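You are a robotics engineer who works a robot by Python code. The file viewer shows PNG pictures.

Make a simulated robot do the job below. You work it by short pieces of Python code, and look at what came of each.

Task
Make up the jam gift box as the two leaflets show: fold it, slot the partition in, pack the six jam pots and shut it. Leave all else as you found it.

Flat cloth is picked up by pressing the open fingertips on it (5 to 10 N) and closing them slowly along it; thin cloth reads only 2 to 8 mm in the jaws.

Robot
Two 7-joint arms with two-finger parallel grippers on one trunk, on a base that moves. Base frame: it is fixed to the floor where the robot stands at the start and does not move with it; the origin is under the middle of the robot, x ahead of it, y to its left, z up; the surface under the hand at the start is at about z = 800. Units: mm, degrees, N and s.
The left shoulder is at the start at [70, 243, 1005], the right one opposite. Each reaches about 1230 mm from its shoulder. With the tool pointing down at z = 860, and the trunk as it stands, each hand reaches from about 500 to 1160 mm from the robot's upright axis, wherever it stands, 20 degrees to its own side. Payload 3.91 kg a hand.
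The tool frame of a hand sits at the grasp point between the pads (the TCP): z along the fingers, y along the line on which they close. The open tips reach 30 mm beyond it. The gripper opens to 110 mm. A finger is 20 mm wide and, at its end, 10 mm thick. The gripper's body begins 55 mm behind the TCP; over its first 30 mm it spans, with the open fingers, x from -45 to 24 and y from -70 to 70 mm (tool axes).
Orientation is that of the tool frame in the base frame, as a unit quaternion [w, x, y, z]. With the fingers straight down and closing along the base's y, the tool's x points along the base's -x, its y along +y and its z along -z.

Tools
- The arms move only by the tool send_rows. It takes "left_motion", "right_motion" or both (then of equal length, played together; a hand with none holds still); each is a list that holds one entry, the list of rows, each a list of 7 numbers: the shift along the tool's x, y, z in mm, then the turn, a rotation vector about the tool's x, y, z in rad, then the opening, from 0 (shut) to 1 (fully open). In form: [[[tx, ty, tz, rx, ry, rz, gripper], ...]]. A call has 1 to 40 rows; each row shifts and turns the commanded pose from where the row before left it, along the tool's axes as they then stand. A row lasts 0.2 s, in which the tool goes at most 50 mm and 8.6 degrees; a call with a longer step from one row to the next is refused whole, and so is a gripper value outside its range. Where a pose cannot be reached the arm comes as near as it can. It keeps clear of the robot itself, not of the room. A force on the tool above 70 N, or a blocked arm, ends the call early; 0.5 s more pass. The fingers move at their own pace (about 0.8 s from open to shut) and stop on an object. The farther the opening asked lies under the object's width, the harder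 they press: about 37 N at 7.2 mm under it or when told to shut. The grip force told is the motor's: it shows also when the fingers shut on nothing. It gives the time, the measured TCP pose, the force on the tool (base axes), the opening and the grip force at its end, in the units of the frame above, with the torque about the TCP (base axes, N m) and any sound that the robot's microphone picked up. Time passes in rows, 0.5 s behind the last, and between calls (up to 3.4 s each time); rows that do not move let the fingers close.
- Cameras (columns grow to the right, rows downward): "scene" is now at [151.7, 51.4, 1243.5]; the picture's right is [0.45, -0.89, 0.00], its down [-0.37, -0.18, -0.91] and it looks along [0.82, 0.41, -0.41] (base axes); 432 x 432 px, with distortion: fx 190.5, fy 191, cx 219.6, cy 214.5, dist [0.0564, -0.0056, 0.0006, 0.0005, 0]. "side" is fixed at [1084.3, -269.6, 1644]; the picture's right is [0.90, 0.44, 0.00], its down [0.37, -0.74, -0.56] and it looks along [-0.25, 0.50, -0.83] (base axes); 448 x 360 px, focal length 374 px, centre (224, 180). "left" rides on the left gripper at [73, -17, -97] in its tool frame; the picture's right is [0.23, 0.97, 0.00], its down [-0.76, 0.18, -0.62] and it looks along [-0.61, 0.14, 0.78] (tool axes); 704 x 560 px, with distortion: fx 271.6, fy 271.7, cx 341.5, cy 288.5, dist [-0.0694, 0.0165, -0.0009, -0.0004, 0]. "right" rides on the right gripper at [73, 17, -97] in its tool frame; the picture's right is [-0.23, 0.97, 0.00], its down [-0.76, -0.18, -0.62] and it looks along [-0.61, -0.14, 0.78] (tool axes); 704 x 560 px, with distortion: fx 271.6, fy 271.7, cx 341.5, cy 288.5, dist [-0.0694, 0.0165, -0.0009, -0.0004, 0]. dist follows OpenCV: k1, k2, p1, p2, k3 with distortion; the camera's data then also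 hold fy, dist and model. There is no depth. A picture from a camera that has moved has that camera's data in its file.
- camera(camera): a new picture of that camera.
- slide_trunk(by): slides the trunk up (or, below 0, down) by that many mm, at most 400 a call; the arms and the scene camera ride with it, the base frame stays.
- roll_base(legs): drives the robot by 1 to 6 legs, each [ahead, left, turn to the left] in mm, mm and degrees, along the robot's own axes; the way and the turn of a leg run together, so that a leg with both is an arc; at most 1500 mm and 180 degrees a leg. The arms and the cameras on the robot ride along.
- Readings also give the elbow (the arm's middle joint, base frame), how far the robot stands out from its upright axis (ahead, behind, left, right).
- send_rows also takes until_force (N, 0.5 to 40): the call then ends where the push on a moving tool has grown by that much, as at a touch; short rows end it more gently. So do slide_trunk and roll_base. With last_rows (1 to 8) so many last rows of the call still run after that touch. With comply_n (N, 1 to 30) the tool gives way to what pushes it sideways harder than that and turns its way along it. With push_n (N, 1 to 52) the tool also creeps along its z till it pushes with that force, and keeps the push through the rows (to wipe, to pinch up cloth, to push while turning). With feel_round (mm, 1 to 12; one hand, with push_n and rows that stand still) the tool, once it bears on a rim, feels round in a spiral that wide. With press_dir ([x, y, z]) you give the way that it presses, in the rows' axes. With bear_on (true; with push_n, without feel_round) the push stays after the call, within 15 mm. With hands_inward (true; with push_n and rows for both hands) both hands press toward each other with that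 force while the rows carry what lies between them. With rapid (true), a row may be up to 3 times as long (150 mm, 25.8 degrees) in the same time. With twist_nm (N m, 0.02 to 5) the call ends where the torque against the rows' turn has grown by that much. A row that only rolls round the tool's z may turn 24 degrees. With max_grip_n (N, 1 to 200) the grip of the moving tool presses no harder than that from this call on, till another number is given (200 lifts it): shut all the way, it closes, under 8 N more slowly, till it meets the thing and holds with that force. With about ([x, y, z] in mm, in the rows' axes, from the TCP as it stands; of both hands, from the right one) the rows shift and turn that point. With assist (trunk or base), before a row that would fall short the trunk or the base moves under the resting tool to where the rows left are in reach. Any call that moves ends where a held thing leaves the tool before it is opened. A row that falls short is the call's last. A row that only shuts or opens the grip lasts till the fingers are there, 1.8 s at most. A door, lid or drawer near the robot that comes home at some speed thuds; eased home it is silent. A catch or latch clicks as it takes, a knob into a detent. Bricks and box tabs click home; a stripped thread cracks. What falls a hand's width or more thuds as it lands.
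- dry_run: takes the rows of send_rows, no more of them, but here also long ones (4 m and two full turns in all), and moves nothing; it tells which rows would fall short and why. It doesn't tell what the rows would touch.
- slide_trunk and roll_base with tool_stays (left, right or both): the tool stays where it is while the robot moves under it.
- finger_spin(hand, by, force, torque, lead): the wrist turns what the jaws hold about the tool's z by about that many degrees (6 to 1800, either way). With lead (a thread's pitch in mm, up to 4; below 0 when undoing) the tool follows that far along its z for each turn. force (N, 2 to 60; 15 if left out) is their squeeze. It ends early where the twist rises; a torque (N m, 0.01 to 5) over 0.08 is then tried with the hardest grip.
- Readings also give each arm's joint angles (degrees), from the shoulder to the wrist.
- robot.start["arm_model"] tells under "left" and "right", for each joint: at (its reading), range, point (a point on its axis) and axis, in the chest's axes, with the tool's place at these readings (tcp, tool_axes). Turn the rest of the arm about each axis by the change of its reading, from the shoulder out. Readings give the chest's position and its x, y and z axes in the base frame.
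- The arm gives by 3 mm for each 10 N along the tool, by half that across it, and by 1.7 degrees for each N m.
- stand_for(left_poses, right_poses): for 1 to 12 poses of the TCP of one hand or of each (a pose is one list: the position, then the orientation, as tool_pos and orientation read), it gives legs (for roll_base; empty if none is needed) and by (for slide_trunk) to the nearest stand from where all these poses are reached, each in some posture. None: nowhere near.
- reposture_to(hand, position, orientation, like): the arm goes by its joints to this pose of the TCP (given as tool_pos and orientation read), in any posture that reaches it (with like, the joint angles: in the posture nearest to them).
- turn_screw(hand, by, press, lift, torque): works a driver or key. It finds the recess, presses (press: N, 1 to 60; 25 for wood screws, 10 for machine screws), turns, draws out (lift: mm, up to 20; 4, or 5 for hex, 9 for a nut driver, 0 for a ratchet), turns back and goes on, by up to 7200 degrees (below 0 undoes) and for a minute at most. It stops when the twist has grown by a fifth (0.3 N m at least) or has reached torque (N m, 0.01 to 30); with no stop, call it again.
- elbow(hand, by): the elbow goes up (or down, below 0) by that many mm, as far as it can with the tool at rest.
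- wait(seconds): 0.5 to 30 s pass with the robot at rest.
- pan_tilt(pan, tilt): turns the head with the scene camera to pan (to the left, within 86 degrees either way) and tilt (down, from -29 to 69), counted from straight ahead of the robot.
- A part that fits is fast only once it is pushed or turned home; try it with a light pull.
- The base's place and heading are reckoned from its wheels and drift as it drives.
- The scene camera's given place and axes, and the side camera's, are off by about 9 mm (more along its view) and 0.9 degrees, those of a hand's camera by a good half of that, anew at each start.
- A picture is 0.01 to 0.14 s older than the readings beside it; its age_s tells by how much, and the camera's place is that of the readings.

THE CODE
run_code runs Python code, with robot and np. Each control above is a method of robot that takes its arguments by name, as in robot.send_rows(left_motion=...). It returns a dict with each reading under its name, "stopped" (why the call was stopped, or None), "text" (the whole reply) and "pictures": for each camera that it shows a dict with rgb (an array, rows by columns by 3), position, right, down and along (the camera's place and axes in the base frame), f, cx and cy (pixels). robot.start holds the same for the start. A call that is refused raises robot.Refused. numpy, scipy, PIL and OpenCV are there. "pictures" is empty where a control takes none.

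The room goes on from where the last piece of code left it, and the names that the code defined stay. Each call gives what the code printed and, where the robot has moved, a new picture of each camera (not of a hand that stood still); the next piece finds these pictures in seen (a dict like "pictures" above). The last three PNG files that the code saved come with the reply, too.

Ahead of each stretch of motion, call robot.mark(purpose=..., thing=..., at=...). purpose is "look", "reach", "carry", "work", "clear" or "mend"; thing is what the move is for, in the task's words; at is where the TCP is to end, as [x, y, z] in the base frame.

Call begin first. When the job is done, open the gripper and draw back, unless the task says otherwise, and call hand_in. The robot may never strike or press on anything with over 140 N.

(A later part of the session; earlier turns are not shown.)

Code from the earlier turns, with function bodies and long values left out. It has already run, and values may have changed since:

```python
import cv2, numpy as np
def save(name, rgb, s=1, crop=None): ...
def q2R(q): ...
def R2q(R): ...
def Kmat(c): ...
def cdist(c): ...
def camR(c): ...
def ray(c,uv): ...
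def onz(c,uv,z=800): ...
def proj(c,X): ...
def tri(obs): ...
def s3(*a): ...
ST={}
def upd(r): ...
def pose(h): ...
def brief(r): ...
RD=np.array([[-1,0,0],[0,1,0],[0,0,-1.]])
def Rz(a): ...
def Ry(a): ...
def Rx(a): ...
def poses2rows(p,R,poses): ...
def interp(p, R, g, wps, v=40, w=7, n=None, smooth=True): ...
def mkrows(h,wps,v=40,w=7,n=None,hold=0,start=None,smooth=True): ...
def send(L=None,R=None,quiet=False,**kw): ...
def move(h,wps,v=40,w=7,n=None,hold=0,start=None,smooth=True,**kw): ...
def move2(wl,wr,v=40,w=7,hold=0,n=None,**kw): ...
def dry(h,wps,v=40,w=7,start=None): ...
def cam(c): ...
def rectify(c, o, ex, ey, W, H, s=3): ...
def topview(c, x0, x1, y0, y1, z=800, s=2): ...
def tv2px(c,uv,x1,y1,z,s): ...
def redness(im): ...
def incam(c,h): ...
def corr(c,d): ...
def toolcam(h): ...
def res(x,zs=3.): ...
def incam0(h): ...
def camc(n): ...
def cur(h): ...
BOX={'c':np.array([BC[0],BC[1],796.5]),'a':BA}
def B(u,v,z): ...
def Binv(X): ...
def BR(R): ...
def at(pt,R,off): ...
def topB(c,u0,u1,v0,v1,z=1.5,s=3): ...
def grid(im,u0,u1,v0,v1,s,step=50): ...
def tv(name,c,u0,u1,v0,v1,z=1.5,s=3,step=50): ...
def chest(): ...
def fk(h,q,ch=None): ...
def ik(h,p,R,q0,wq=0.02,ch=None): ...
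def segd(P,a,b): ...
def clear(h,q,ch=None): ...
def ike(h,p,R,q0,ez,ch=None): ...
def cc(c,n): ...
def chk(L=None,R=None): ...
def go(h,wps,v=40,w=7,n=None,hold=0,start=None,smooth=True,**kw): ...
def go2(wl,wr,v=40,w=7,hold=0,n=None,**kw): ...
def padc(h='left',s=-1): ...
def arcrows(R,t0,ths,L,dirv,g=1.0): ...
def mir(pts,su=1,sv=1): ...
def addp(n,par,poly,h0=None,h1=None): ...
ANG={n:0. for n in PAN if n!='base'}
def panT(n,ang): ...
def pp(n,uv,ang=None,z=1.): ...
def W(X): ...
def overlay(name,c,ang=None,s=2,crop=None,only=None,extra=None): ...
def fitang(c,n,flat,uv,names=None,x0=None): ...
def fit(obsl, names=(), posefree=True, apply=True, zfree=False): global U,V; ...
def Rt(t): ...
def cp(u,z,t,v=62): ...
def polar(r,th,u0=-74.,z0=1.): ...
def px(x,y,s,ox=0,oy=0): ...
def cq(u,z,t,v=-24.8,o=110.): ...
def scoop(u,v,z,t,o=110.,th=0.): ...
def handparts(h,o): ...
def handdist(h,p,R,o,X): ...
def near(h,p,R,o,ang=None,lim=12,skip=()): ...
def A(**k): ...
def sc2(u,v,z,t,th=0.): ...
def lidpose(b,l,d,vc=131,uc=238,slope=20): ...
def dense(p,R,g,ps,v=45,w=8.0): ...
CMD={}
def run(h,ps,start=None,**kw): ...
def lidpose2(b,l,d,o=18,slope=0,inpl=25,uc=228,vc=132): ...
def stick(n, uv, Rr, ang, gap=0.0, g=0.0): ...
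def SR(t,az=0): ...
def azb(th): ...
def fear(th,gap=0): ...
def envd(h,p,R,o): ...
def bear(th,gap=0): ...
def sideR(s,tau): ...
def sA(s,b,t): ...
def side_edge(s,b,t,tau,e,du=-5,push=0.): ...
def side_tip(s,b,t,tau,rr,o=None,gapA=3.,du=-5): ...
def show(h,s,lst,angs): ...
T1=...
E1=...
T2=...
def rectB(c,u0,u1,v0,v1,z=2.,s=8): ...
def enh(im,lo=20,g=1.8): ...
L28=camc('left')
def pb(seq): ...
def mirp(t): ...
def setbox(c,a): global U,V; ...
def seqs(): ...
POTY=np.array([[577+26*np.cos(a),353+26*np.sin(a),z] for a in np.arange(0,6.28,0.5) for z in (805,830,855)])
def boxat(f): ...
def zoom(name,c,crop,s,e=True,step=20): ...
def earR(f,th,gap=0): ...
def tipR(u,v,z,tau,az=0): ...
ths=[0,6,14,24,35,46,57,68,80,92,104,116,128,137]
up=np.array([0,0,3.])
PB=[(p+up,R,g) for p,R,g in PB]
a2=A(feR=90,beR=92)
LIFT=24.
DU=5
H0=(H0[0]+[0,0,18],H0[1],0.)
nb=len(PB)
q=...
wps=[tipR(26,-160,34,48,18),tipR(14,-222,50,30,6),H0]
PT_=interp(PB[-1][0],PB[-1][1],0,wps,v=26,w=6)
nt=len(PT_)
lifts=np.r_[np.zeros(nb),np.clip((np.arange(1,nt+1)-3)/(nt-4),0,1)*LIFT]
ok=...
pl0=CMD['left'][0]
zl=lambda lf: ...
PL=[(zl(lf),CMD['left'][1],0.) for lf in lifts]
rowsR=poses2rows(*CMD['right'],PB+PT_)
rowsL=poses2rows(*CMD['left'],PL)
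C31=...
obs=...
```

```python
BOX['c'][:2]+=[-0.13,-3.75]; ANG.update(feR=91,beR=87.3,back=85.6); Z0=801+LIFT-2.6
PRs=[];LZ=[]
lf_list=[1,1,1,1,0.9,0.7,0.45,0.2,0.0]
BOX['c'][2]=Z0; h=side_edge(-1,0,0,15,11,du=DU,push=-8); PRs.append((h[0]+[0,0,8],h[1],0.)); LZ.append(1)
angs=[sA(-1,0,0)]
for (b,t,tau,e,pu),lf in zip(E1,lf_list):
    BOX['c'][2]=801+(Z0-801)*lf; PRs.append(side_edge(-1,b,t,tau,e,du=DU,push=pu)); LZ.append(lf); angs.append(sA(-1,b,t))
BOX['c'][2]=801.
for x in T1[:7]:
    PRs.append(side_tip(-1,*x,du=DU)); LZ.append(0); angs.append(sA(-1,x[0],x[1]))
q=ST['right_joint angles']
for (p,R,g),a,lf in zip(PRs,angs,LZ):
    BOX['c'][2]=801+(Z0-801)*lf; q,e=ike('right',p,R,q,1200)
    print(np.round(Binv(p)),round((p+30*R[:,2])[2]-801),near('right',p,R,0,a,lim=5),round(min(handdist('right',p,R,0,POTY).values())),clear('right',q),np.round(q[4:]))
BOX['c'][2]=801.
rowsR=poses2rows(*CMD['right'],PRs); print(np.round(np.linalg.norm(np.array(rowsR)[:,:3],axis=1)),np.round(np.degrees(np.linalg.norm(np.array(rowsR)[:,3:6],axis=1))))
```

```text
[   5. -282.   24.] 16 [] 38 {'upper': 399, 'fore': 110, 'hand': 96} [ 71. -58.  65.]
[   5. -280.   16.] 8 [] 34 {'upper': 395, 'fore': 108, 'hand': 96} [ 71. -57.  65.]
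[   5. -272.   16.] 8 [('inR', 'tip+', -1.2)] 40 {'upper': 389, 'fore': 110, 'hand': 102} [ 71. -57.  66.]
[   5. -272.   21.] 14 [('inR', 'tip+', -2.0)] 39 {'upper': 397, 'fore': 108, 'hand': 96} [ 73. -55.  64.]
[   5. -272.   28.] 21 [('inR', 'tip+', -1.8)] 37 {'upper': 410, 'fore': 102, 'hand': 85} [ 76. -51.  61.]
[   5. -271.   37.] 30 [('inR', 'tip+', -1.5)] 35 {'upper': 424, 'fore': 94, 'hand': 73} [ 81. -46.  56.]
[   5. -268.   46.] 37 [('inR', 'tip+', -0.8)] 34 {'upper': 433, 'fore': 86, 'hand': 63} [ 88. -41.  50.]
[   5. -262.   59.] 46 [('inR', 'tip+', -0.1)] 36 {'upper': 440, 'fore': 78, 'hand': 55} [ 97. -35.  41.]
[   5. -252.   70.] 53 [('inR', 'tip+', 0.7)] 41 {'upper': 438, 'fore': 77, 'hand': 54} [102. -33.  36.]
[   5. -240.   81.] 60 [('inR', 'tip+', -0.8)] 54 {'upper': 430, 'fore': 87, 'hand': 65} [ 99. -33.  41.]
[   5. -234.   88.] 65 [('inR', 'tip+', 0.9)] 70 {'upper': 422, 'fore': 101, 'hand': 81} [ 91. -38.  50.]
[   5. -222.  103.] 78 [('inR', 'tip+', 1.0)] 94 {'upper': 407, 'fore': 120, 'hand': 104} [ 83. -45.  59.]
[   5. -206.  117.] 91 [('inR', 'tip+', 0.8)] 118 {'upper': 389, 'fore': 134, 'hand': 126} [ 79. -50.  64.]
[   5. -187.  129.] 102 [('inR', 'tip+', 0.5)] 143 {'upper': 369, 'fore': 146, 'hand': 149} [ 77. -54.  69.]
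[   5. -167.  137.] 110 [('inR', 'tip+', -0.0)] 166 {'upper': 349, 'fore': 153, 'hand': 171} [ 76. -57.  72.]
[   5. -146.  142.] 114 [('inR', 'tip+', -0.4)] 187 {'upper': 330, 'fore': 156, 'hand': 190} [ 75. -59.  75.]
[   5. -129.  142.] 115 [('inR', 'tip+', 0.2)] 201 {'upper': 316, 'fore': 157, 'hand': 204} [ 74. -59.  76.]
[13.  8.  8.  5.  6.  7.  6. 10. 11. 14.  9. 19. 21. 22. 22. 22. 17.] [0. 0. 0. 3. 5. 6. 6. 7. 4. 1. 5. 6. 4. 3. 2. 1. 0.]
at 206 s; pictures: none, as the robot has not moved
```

```python
pl0=CMD['left'][0]; print(pl0)
PL=[(np.r_[pl0[:2],849+(pl0[2]-849)*lf],CMD['left'][1],0.) for lf in LZ]
rowsL=poses2rows(*CMD['left'],PL); chk(rowsL,rowsR)
robot.mark(purpose='work',thing='right side wall of the gift box',at=PRs[-1][0].round().tolist())
r=send(rowsL,rowsR); CMD['left']=PL[-1][:2]; CMD['right']=PRs[-1][:2]
C32=camc('right'); D32=camc('side'); a=sA(-1,88,7); overlay('b.png',C32,a,s=1.5); overlay('c.png',D32,a,s=4,crop=(150,0,350,180))
```

```text
[860.78 794.39 875.  ]
t=210.1 stopped=None
 left p=[859.5, 794.9, 852.3] z=[0.003, -0.011, -1.0] y=[0.466, 0.885, -0.008] F=[0.5, -0.3, 2.3] M=[-0.1, -0.13, -0.04] open=8.8 gf=37.0 J=[67.0, 46.5, -96.2, 111.9, 65.2, -74.6, 64.3] el=[832.1, 1280.4, 1191.1]
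 right p=[755.9, 570.5, 940.9] z=[0.187, 0.361, -0.914] y=[0.43, 0.806, 0.406] F=[-1.2, 0.2, 0.2] M=[-0.05, 0.01, 0.02] open=0.0 gf=28.5 J=[68.8, 46.9, -91.7, 117.9, 74.3, -58.2, 76.4] el=[371.4, 151.3, 1207.3]
 # left joints allow a turn about the tool's z of: [240.0, -110.0]
 # right joints allow a turn about the tool's z of: [100.0, -250.0]
 # stops so far: 1, the hardest at 118 N
at 210 s; pictures: scene, right, left, side, b.png, c.png
```

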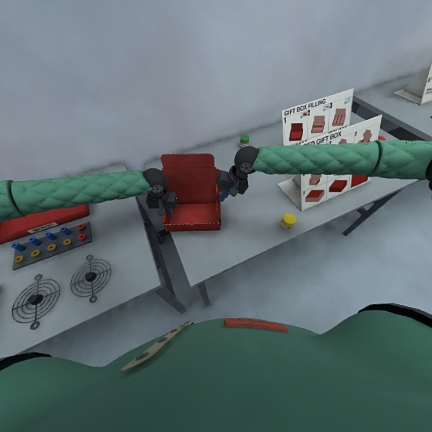

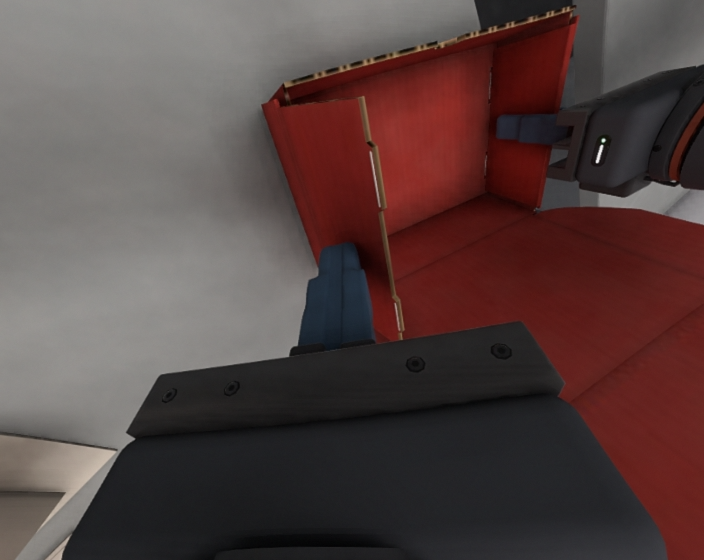

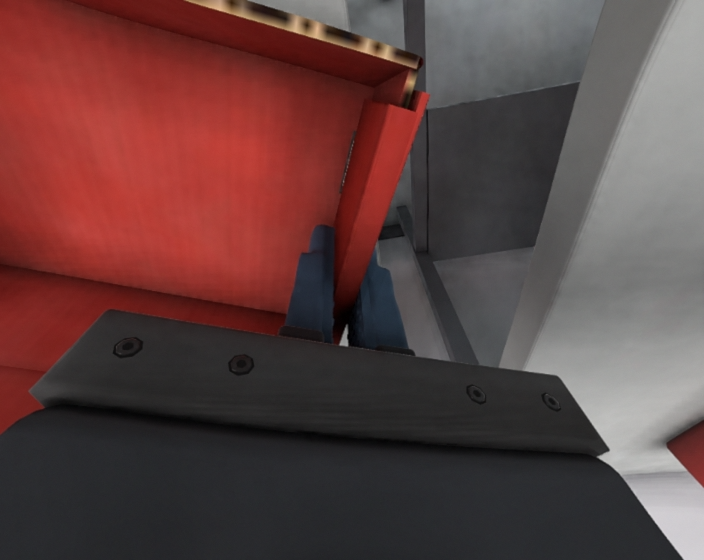

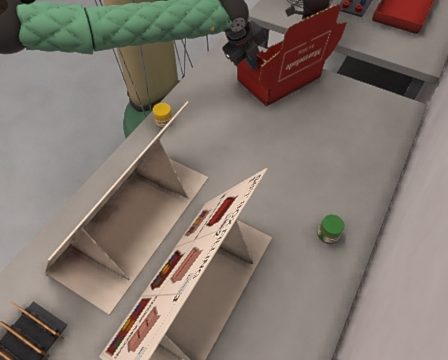

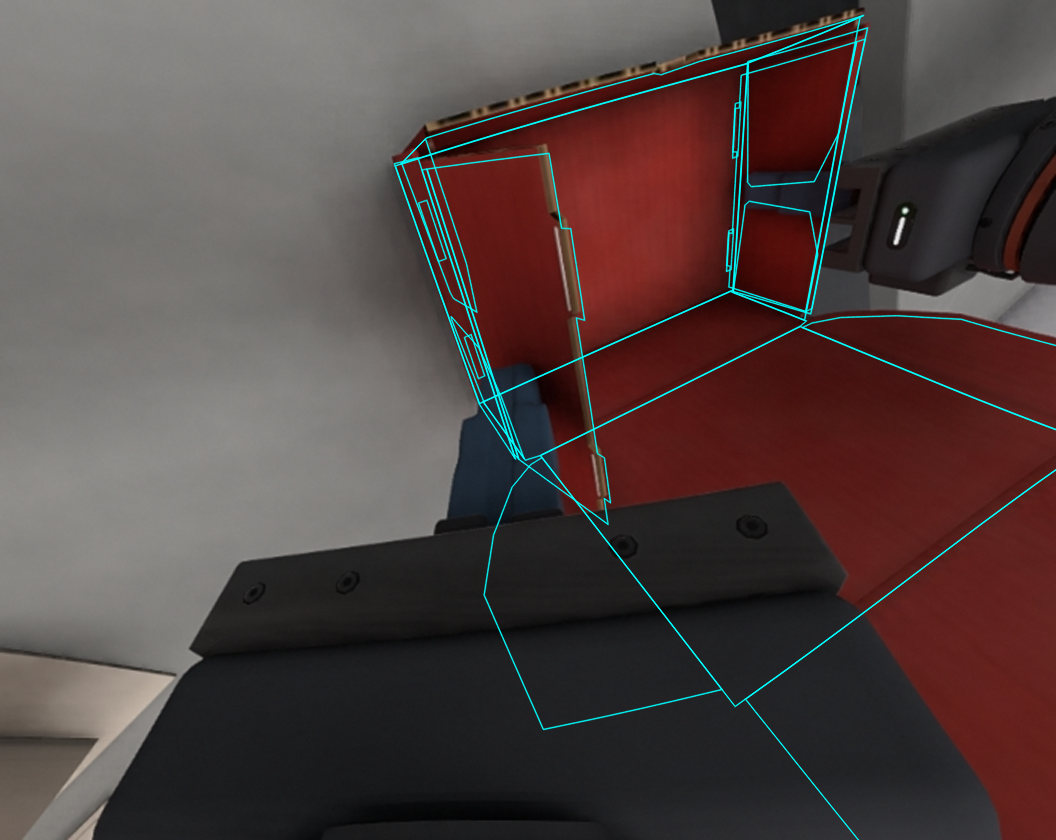

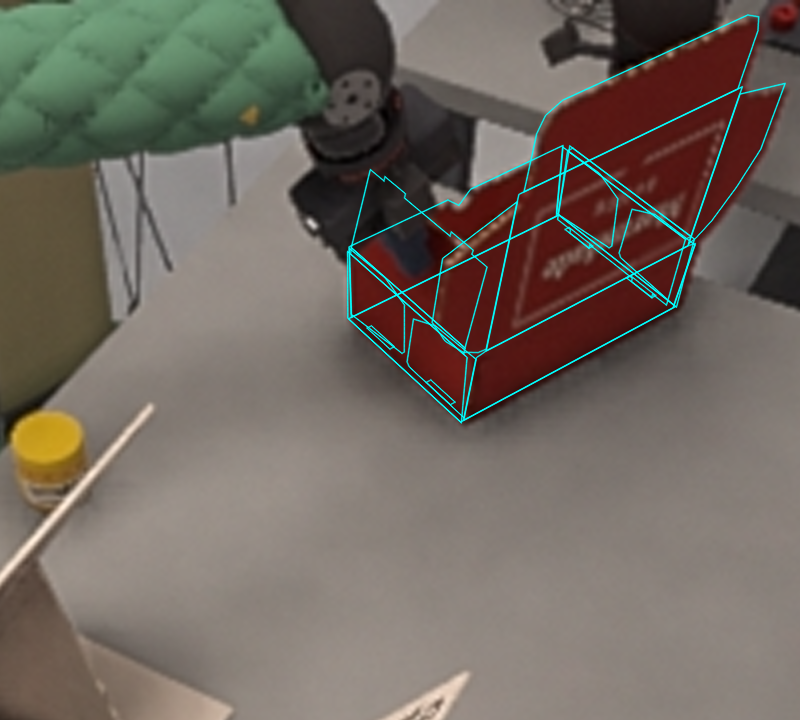

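```python
TT=[(90,11,24,45,0),(90,16,24,45,3)]+T2
PRs=[side_tip(-1,*x,du=0) for x in TT]
show('right',-1,PRs,[sA(-1,x[0],x[1]) for x in TT])
d=dense(*CMD['right'],0,PRs,v=9,w=4); print(len(d),[round(x[2]*110) for x in d])
```

```text
[-106.  114.] A [-106.  114.] 0.0 [('inR', 'tip+', 0.7)] (('tip+', 315), ('wrist', 226))
[-98. 111.] A [-101.  109.] 3.0 [('inR', 'tip+', 0.6)] (('tip+', 307), ('wrist', 231))
[-91. 106.] A [-100.  102.] 10.0 [('inR', 'tip+', -0.0)] (('tip+', 299), ('wrist', 234))
[-84. 101.] A [-104.   92.] 22.0 [('inR', 'tip+', 0.3)] (('tip+', 292), ('wrist', 234))
[-78.  95.] A [-111.   81.] 36.0 [('inR', 'tip+', 0.9)] (('tip+', 285), ('wrist', 234))
[-73.  89.] A [-118.   69.] 50.0 [('outR', 'tip-', 2.6), ('topR', 'tip-', 2.6), ('inR', 'tip+', 1.1)] (('tip+', 279), ('wrist', 232))
[-69.  82.] A [-123.   60.] 58.0 [('inR', 'tip+', 1.0)] (('tip+', 275), ('wrist', 235))
[-67.  75.] A [-122.   53.] 58.9 [('inR', 'tip+', 1.3)] (('tip+', 272), ('wrist', 238))
[-67.  67.] A [-120.   50.] 55.5 [('inR', 'tip+', 1.5)] (('tip+', 270), ('wrist', 252))
[-70.  58.] A [-120.   47.] 51.2 [('inR', 'tip+', 1.6)] (('tip+', 272), ('housing', 266))
[-74.  49.] A [-120.   43.] 46.7 [('inR', 'tip+', 1.7)] (('body', 265), ('housing', 276))
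[-79.  41.] A [-120.   38.] 40.9 [('inR', 'tip+', 1.7)] (('body', 258), ('housing', 284))
[-85.  36.] A [-120.   35.] 35.1 [('inR', 'tip+', 1.7)] (('body', 254), ('housing', 289))
17 [0, 0, 3, 10, 22, 36, 43, 50, 58, 59, 55, 53, 51, 49, 47, 41, 35]
at 210 s; pictures: none, as the robot has not moved
```

```python
d=dense(*CMD['right'],0,PRs,v=6.5,w=4); g=np.array([x[2] for x in d]); g2=np.maximum(g,np.r_[g[1:],g[-1]]); d=[(p,R,gg) for (p,R,_),gg in zip(d,g2)]
print(len(d),np.round(g2*110))
rowsR=poses2rows(*CMD['right'],d); chk(R=rowsR)
robot.mark(purpose='work',thing='right inner side panel of the gift box',at=d[-1][0].round().tolist())
r=send(R=rowsR); CMD['right']=d[-1][:2]
C33=camc('right'); a=sA(-1,89,73); overlay('b.png',C33,a,s=3,crop=(200,0,560,330),only=['base','outR','topR','inR','front','back']); print(Binv(pose('right')[0]))
```

```text
23 [ 0.  2.  3.  7. 10. 16. 22. 29. 36. 43. 50. 54. 58. 58. 59. 59. 55. 53.
 51. 49. 47. 41. 35.]
t=215.2 stopped=None
 left p=[859.5, 795.2, 852.2] z=[0.006, -0.008, -1.0] y=[0.47, 0.883, -0.004] F=[-1.8, -0.3, 2.5] M=[-0.06, -0.1, -0.04] open=8.8 gf=36.9 J=[67.0, 46.4, -96.3, 111.9, 65.1, -74.7, 64.2] el=[830.4, 1278.2, 1191.5]
 right p=[762.3, 599.5, 866.1] z=[0.011, 0.026, -1.0] y=[0.466, 0.884, 0.028] F=[1.2, 2.5, 1.6] M=[0.05, -0.05, -0.05] open=35.2 gf=1.8 J=[70.5, 35.0, -99.8, 111.0, 66.8, -75.1, 85.5] el=[463.2, 208.2, 1192.5]
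 # right joints allow a turn about the tool's z of: [90.0, -260.0]
 # stops so far: 1, the hardest at 118 N
[  -1.65 -104.26   65.1 ]
at 215 s; pictures: scene, right, side, b.png
```

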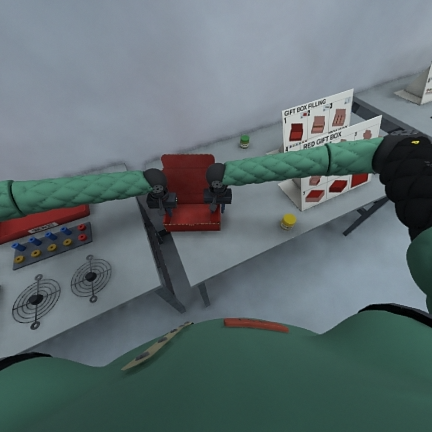

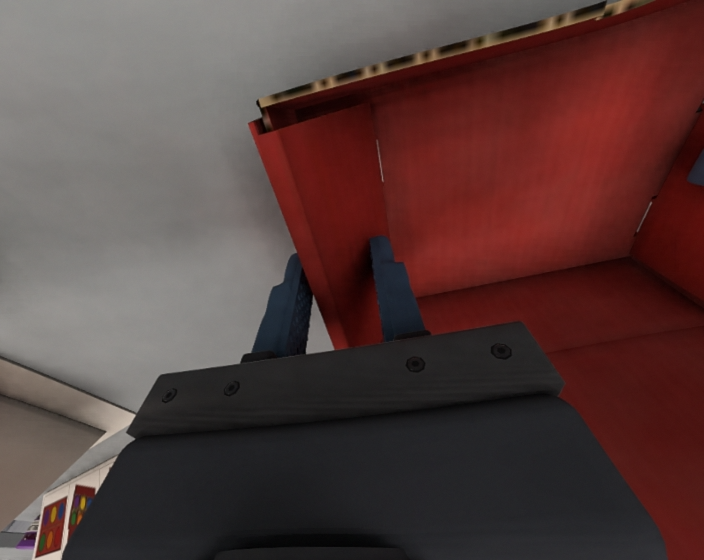

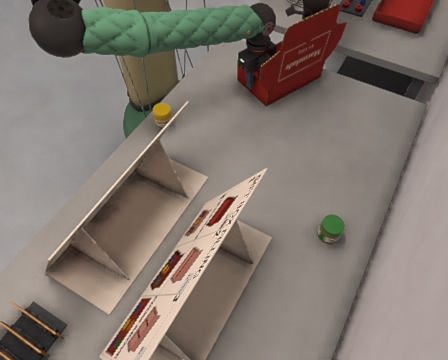

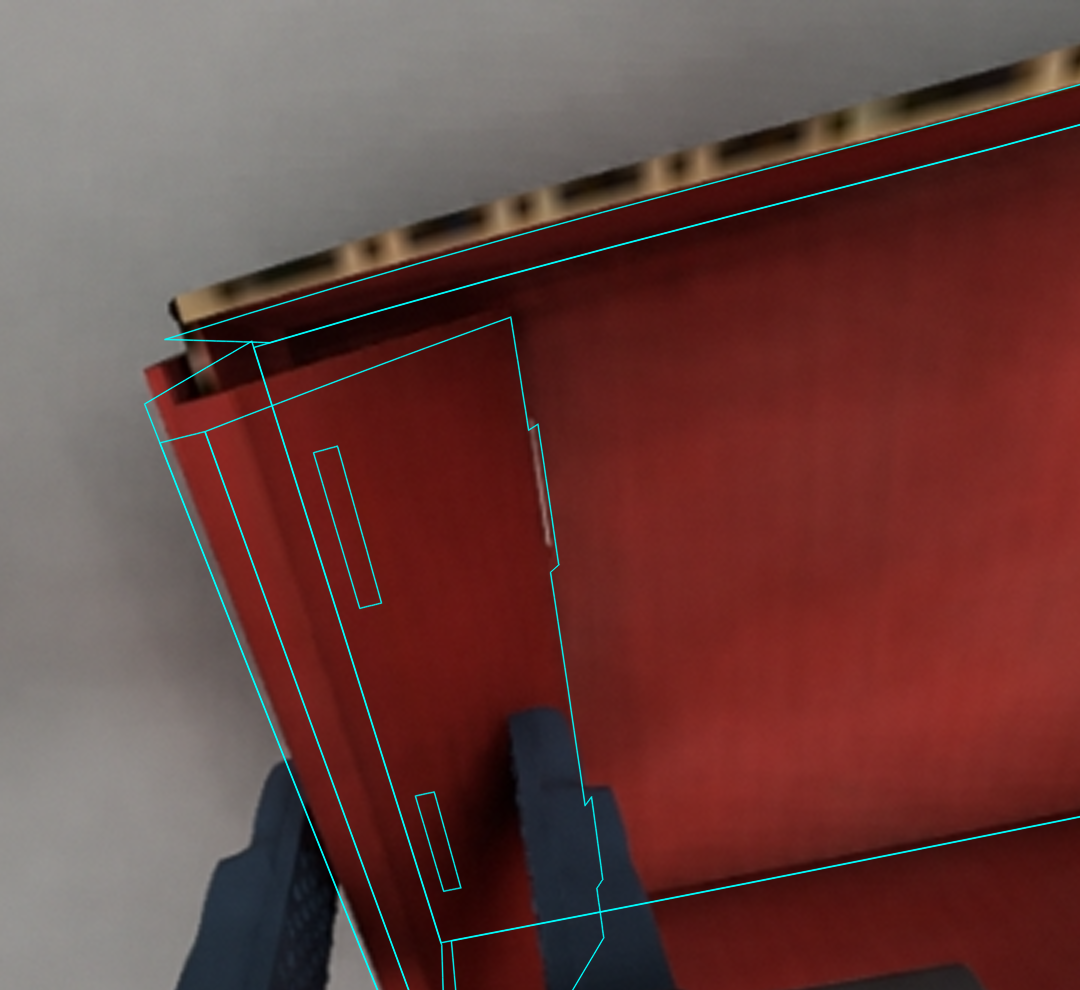

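```python
Rb=BR(RD)
ps=[(B(0,v,z),Rb,o/110) for v,z,o in [(-104.5,62,29),(-107,59,23),(-109.5,59,17),(-111.5,61,11),(-112,62,0),(-112,62.5,0),(-112,62.5,0),(-112,62.5,0),(-112,62.5,0)]]
robot.mark(purpose='work',thing='right side wall tabs of the gift box',at=B(0,-112,46).round().tolist())
r=run('right',ps,start=CMD['right'],max_grip_n=20)
C34=camc('right')
if r['right_opening']<11:
    r=run('right',[(B(0,-112,62.5-3*k),Rb,0.0) for k in range(1,7)],start=CMD['right'],until_force=40)
C35=camc('right')
save('a.png',np.hstack([enh(C34['rgb'])[40:260,230:380],enh(C35['rgb'])[40:260,230:380]]),5); print(Binv(pose('right')[0]))
```

```text
t=217.4 stopped=None
 left p=[859.4, 792.1, 853.4] z=[0.003, -0.011, -1.0] y=[0.468, 0.884, -0.008] F=[-6.2, -9.3, 2.0] M=[-0.05, -0.1, 0.0] open=8.8 gf=36.8 J=[67.0, 46.3, -96.2, 112.0, 65.3, -74.6, 64.4] el=[831.6, 1279.5, 1189.7]
 right p=[759.4, 593.4, 863.0] z=[0.011, 0.018, -1.0] y=[0.466, 0.885, 0.021] F=[4.0, 9.5, 1.7] M=[0.46, -0.33, -0.12] open=17.9 gf=17.2 J=[70.8, 35.4, -100.6, 111.2, 66.6, -74.8, 85.5] el=[464.9, 204.7, 1192.2]
 # left_mean force: [-5.45, -10.14, 1.54]
 # right_mean force: [5.1, 10.01, 1.79]
 # right joints allow a turn about the tool's z of: [90.0, -260.0]
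 # heard: click, click, click, click, click, click
 # stops so far: 1, the hardest at 118 N
[  -1.38 -111.     62.  ]
at 217 s; pictures: scene, right, side, a.png
```

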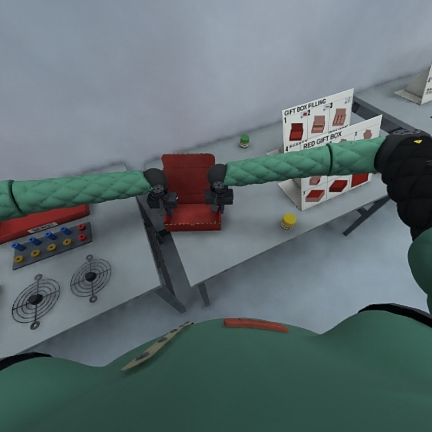

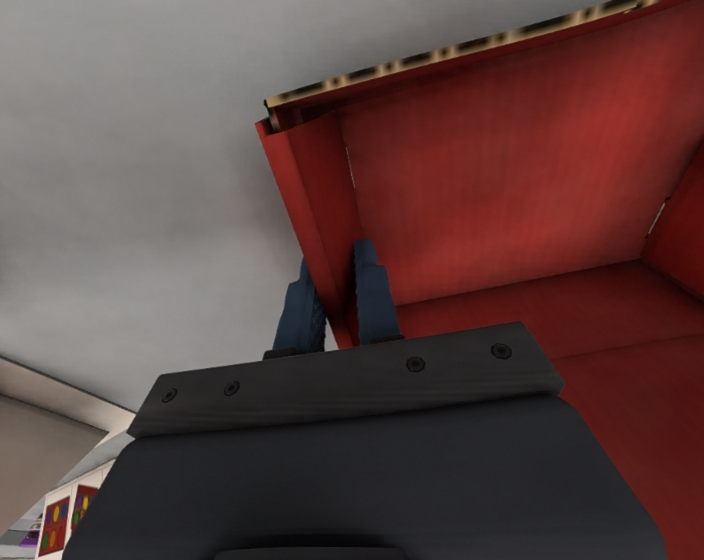

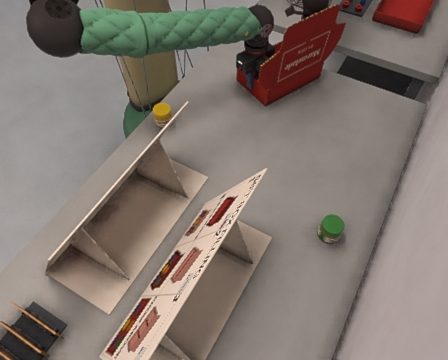

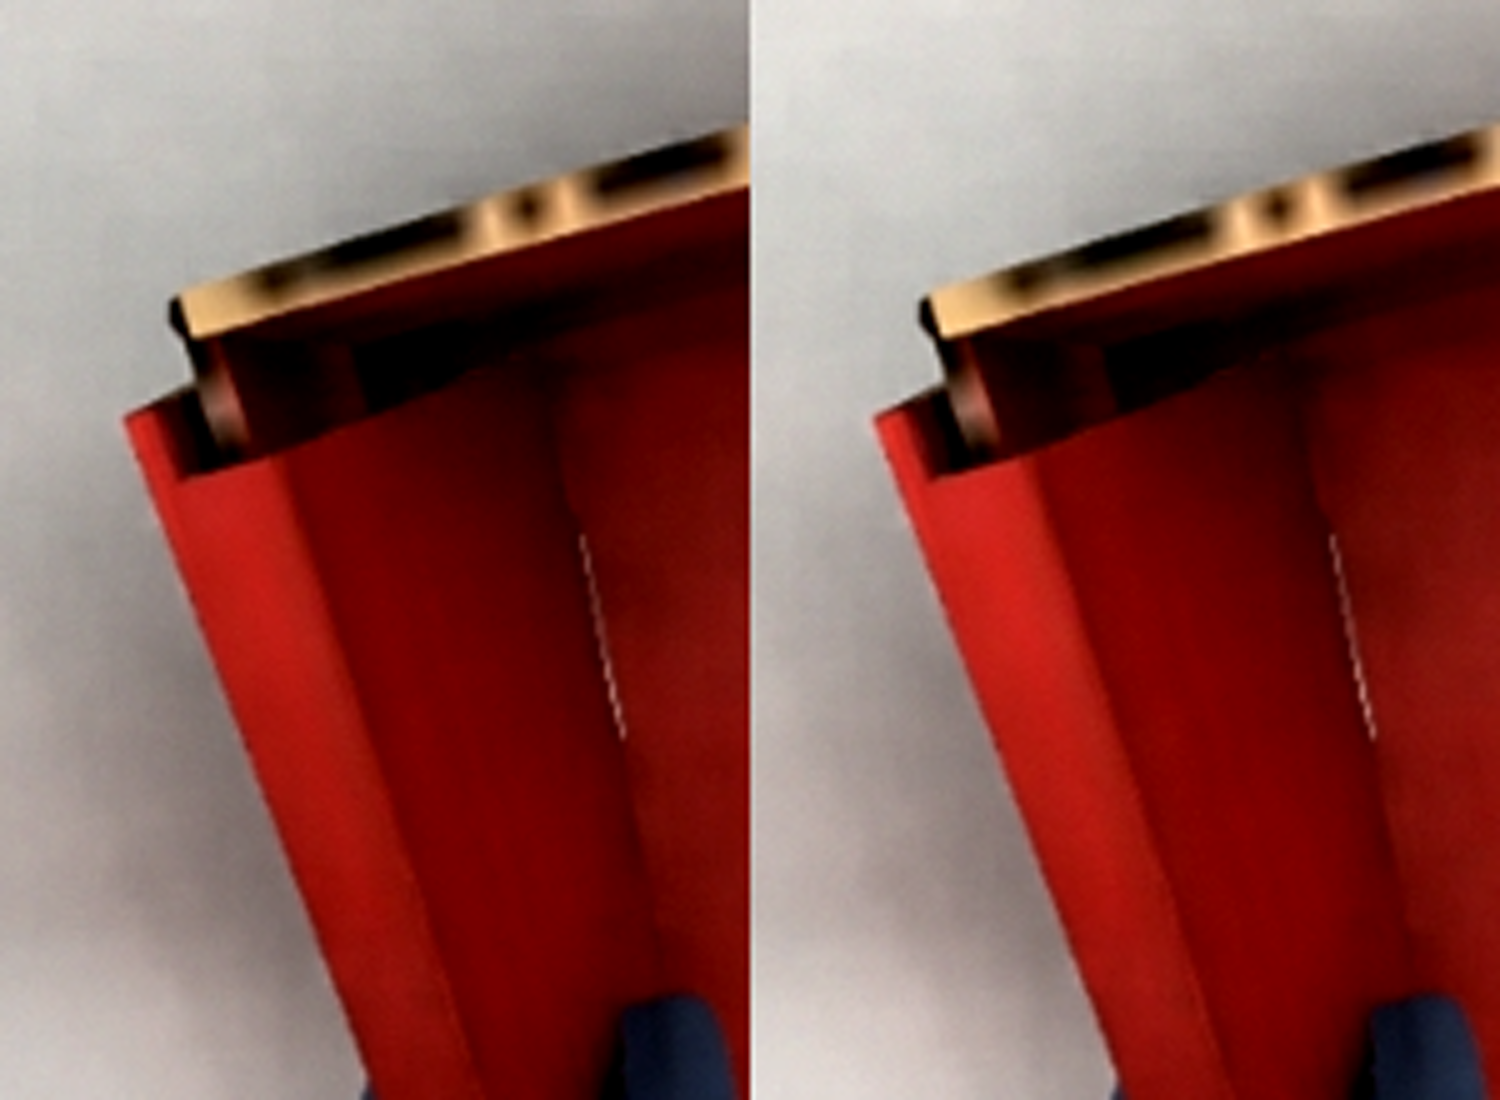

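```python
L36=camc('left')
save('a.png',np.hstack([enh(L28['rgb'])[20:240,300:450],enh(L36['rgb'])[20:240,300:450]]),5)
save('b.png',np.hstack([enh(C33['rgb'])[80:280,580:704],enh(C35['rgb'])[80:280,580:704]]),5)
```

```text
at 217 s; pictures: a.png, b.png
```

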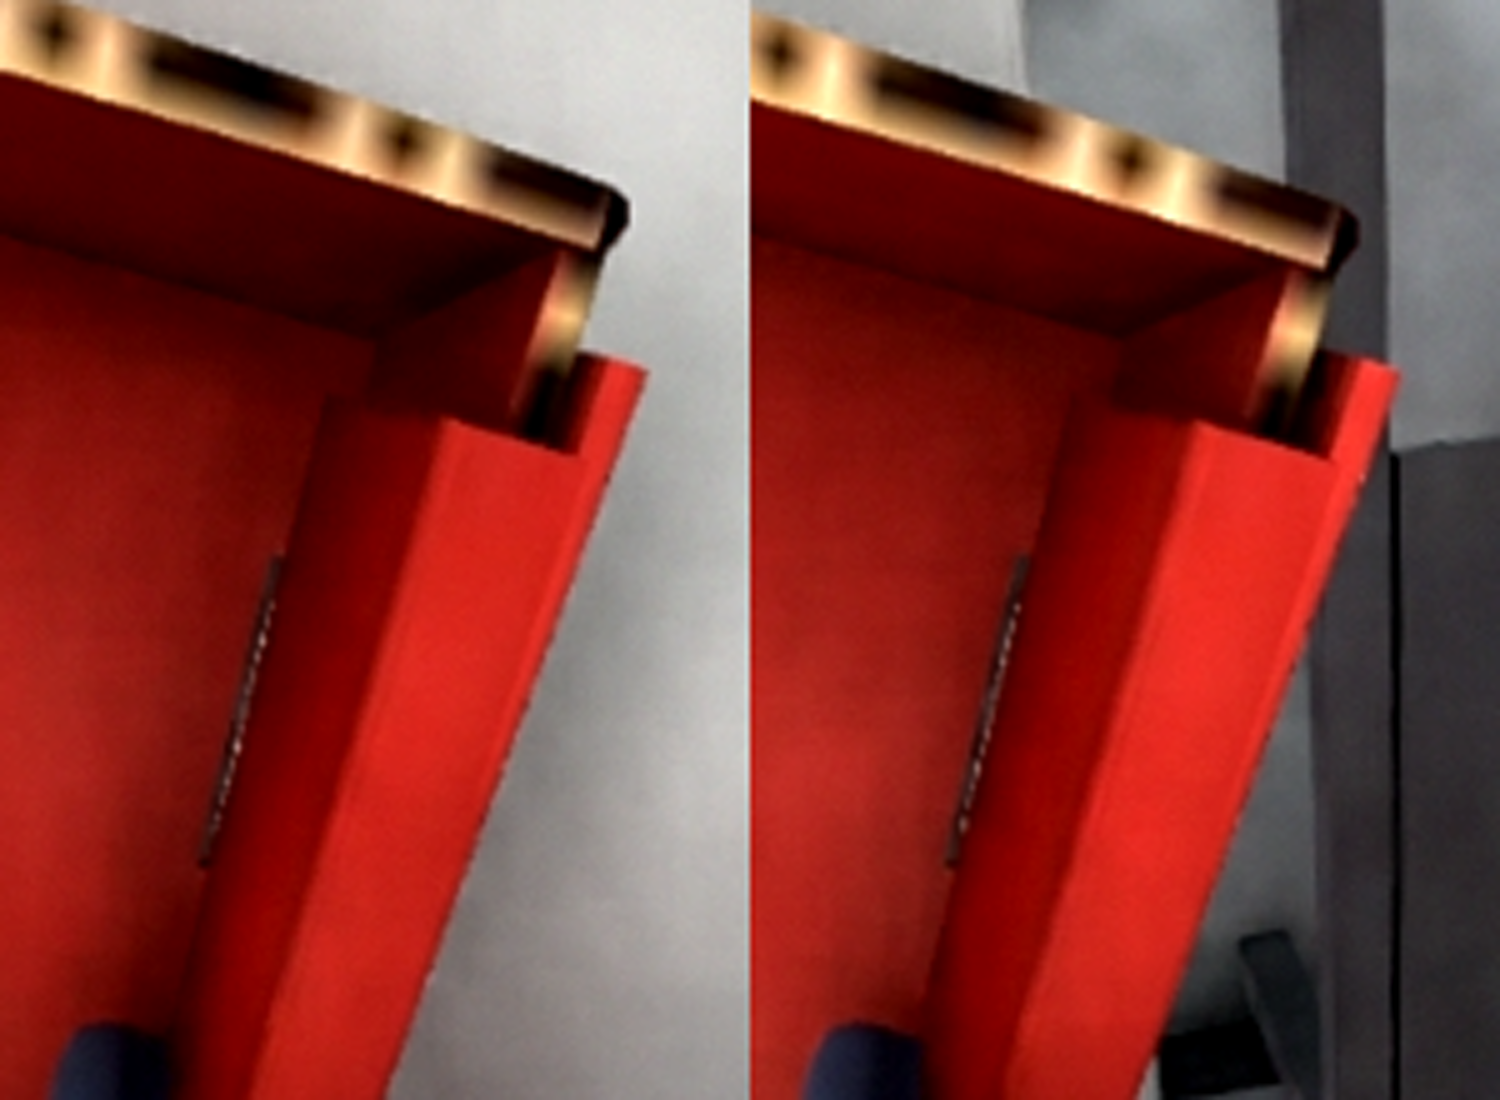

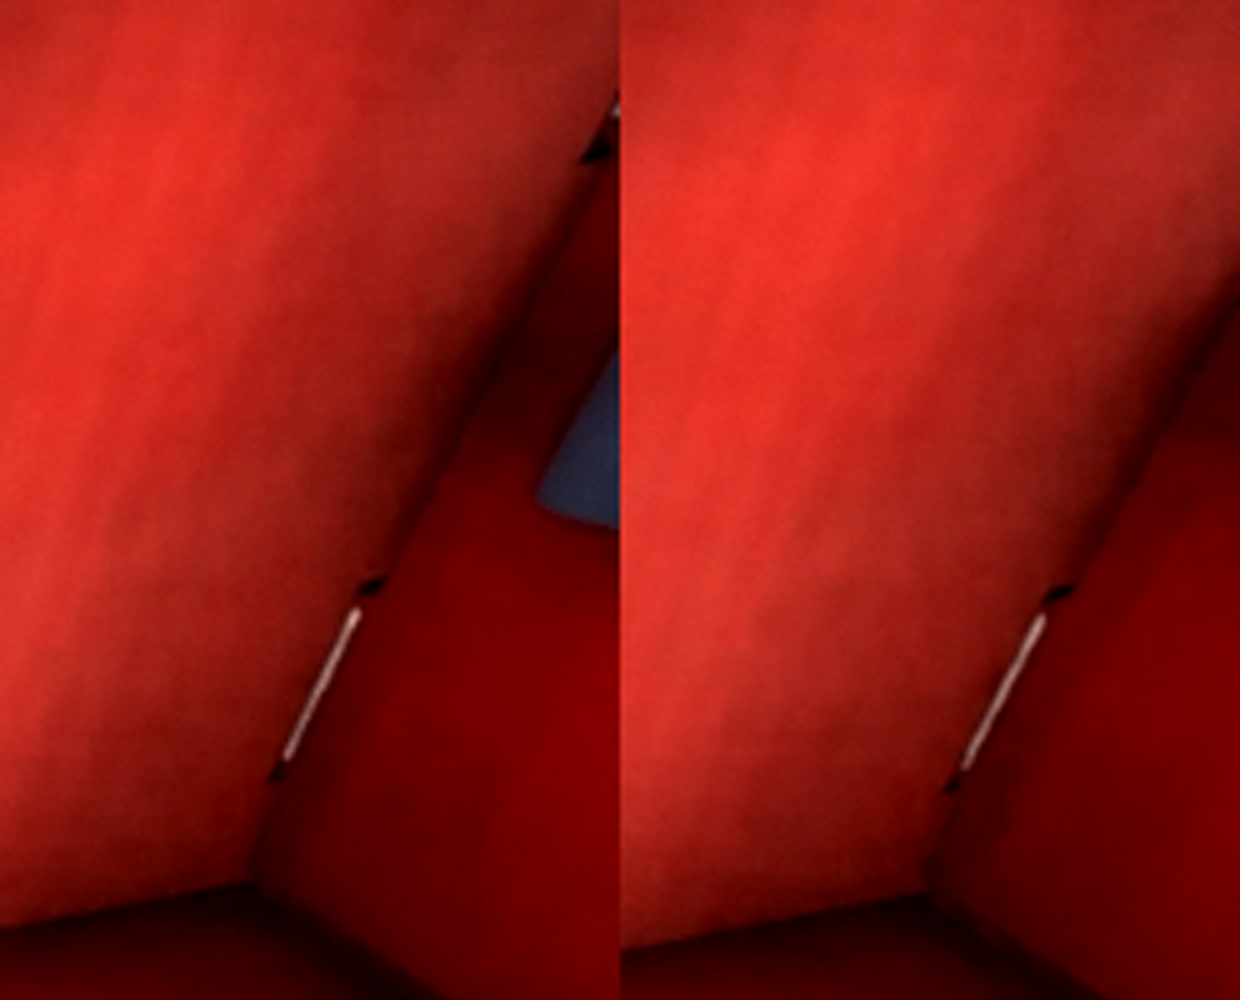

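```python
ps=[(B(0,v,z),Rb,0.) for v,z in [(-110.5,63.5),(-110.5,65),(-111,66.5),(-111.5,67),(-112,67),(-112,66.5)]]
r=run('right',ps,start=CMD['right'],max_grip_n=200)
C34=camc('right')
save('a.png',np.hstack([enh(C35['rgb'])[40:260,230:380],enh(C34['rgb'])[40:260,230:380]]),5); print(Binv(pose('right')[0]))
```

```text
t=218.7 stopped=None
 left p=[861.1, 795.7, 852.1] z=[0.001, -0.011, -1.0] y=[0.468, 0.884, -0.009] F=[-2.9, -5.4, 1.9] M=[-0.19, -0.26, -0.12] open=8.8 gf=37.0 J=[67.0, 46.5, -96.2, 112.0, 65.5, -74.6, 64.2] el=[832.4, 1280.9, 1190.4]
 right p=[758.9, 591.3, 864.1] z=[-0.005, -0.003, -1.0] y=[0.466, 0.885, -0.005] F=[3.4, 6.2, -2.6] M=[0.02, 0.16, -0.13] open=8.3 gf=36.8 J=[71.2, 35.1, -100.7, 111.2, 67.0, -76.3, 85.9] el=[465.3, 205.2, 1190.9]
 # right joints allow a turn about the tool's z of: [90.0, -260.0]
 # heard: click, click
 # stops so far: 1, the hardest at 118 N
[  -0.85 -113.1    63.1 ]
at 219 s; pictures: scene, right, side, a.png
```

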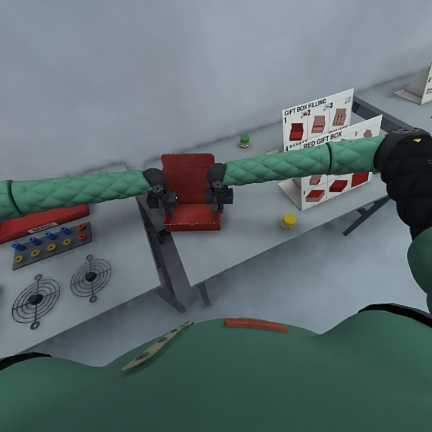

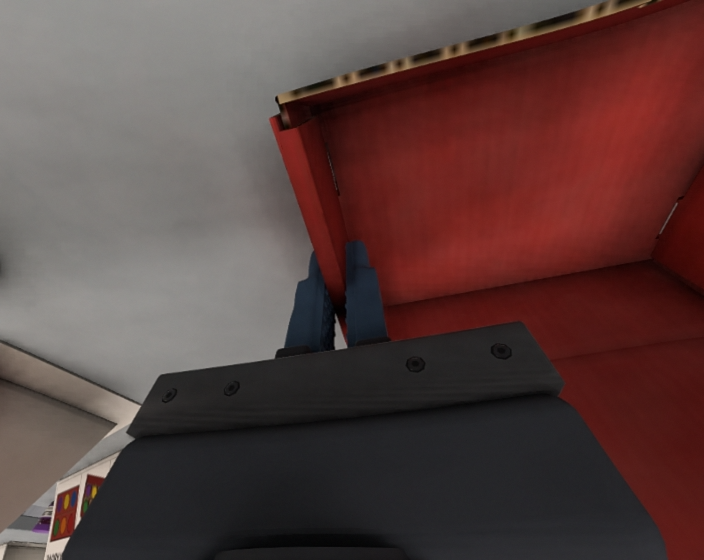

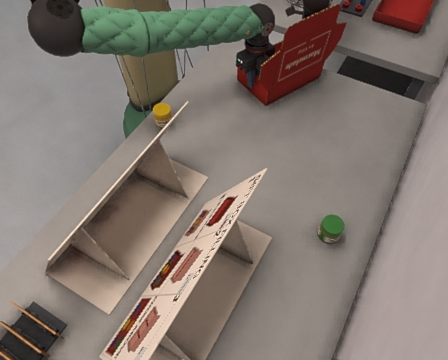

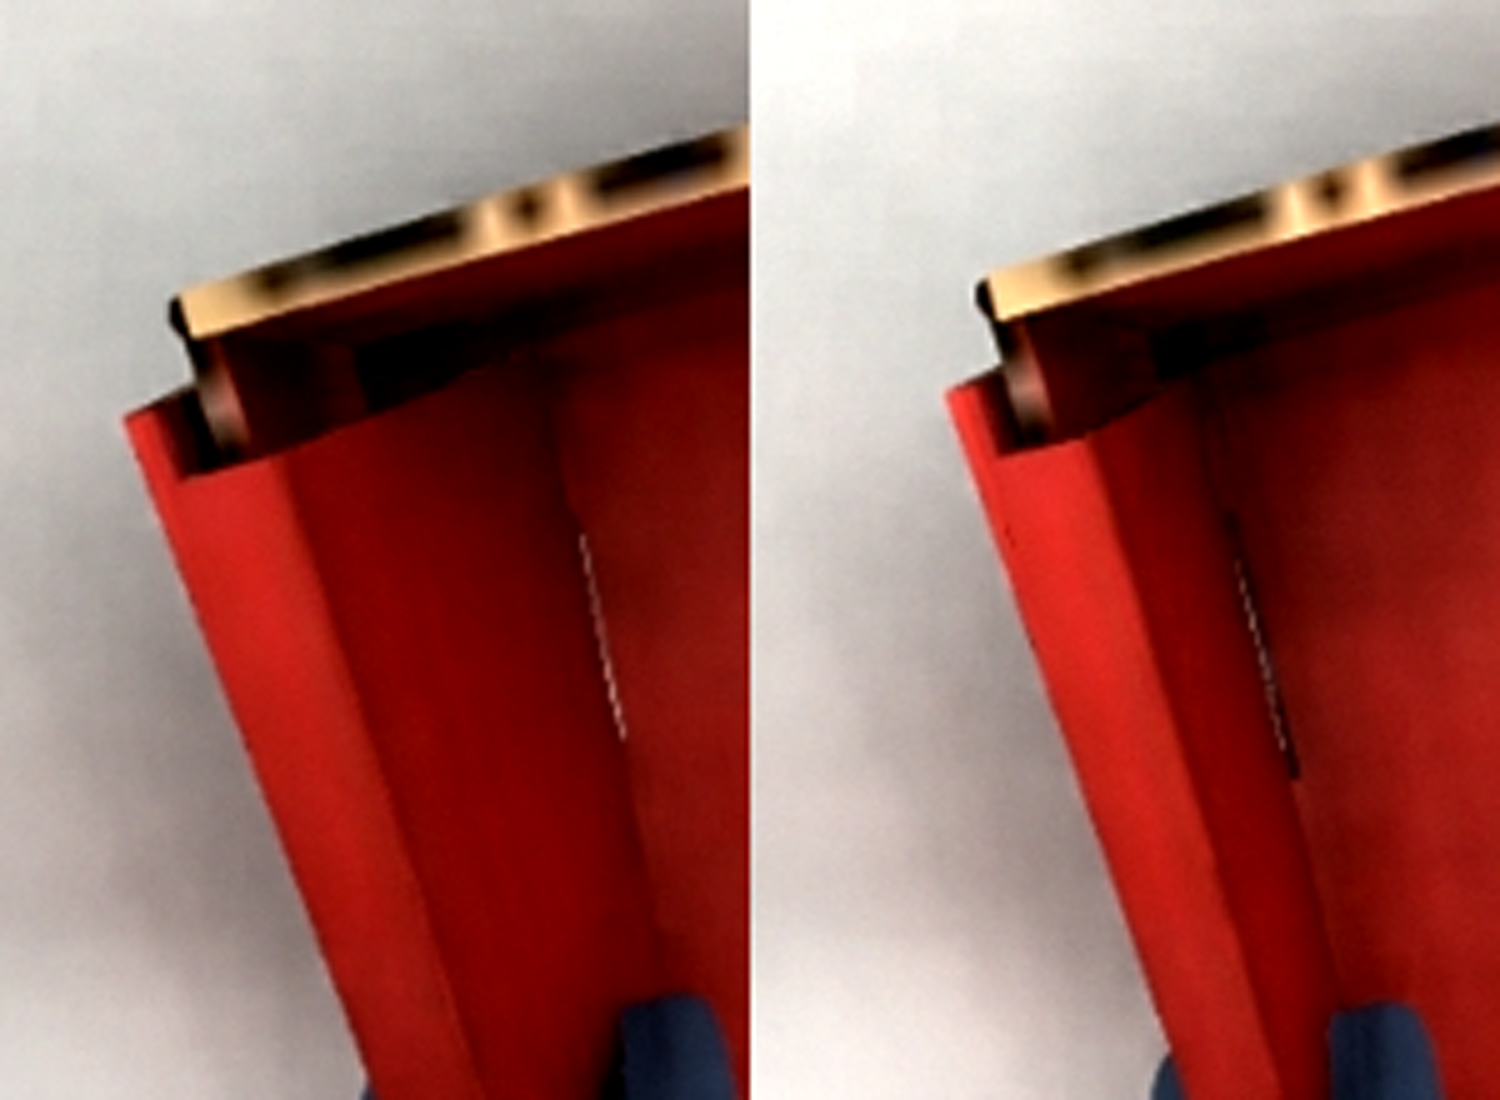

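```python
pl0=CMD['left'][0].copy(); Rl0=CMD['left'][1]
PL=[(pl0,Rl0,0.)]*3+[(pl0-[0,0,2.2*k],Rl0,0.) for k in range(1,8)]
PR=[(B(0,-110.5,z),Rb,0.) for z in (65,64,63)]+[(B(0,-110.5,63-2.9*k),Rb,0.) for k in range(1,8)]
rowsL=poses2rows(*CMD['left'],PL); rowsR=poses2rows(*CMD['right'],PR); chk(rowsL,rowsR)
r=send(rowsL,rowsR,max_grip_n=18,until_force=40)
CMD['left']=PL[-1][:2]; CMD['right']=PR[-1][:2]
C36=camc('right'); L37=camc('left')
save('a.png',np.hstack([enh(C34['rgb'])[40:260,230:380],enh(C36['rgb'])[40:260,230:380]]),5); print(Binv(pose('right')[0]),Binv(pose('left')[0]))
save('b.png',np.hstack([enh(L37['rgb'])[80:300,0:124],enh(C36['rgb'])[80:300,580:704]]),5)
```

```text
t=221.1 stopped=None
 left p=[862.8, 795.2, 843.8] z=[0.005, -0.005, -1.0] y=[0.468, 0.884, -0.002] F=[-1.3, -0.8, 18.2] M=[0.03, -0.1, -0.04] open=9.3 gf=18.4 J=[66.9, 45.8, -97.1, 110.6, 65.2, -73.8, 63.9] el=[834.2, 1277.5, 1188.8]
 right p=[761.0, 590.8, 850.9] z=[0.001, 0.004, -1.0] y=[0.468, 0.884, 0.004] F=[0.1, 2.2, 24.3] M=[0.05, 0.04, -0.04] open=9.3 gf=17.4 J=[70.0, 34.7, -100.8, 109.5, 66.0, -75.1, 85.0] el=[465.6, 210.0, 1184.4]
 # left joints allow a turn about the tool's z of: [240.0, -150.0]
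 # right joints allow a turn about the tool's z of: [130.0, -260.0]
 # heard: click, click, click, click
 # stops so far: 1, the hardest at 118 N
[   1.24 -112.56   49.9 ] [ -3.59 115.73  42.8 ]
at 221 s; pictures: scene, right, left, side, a.png, b.png
```

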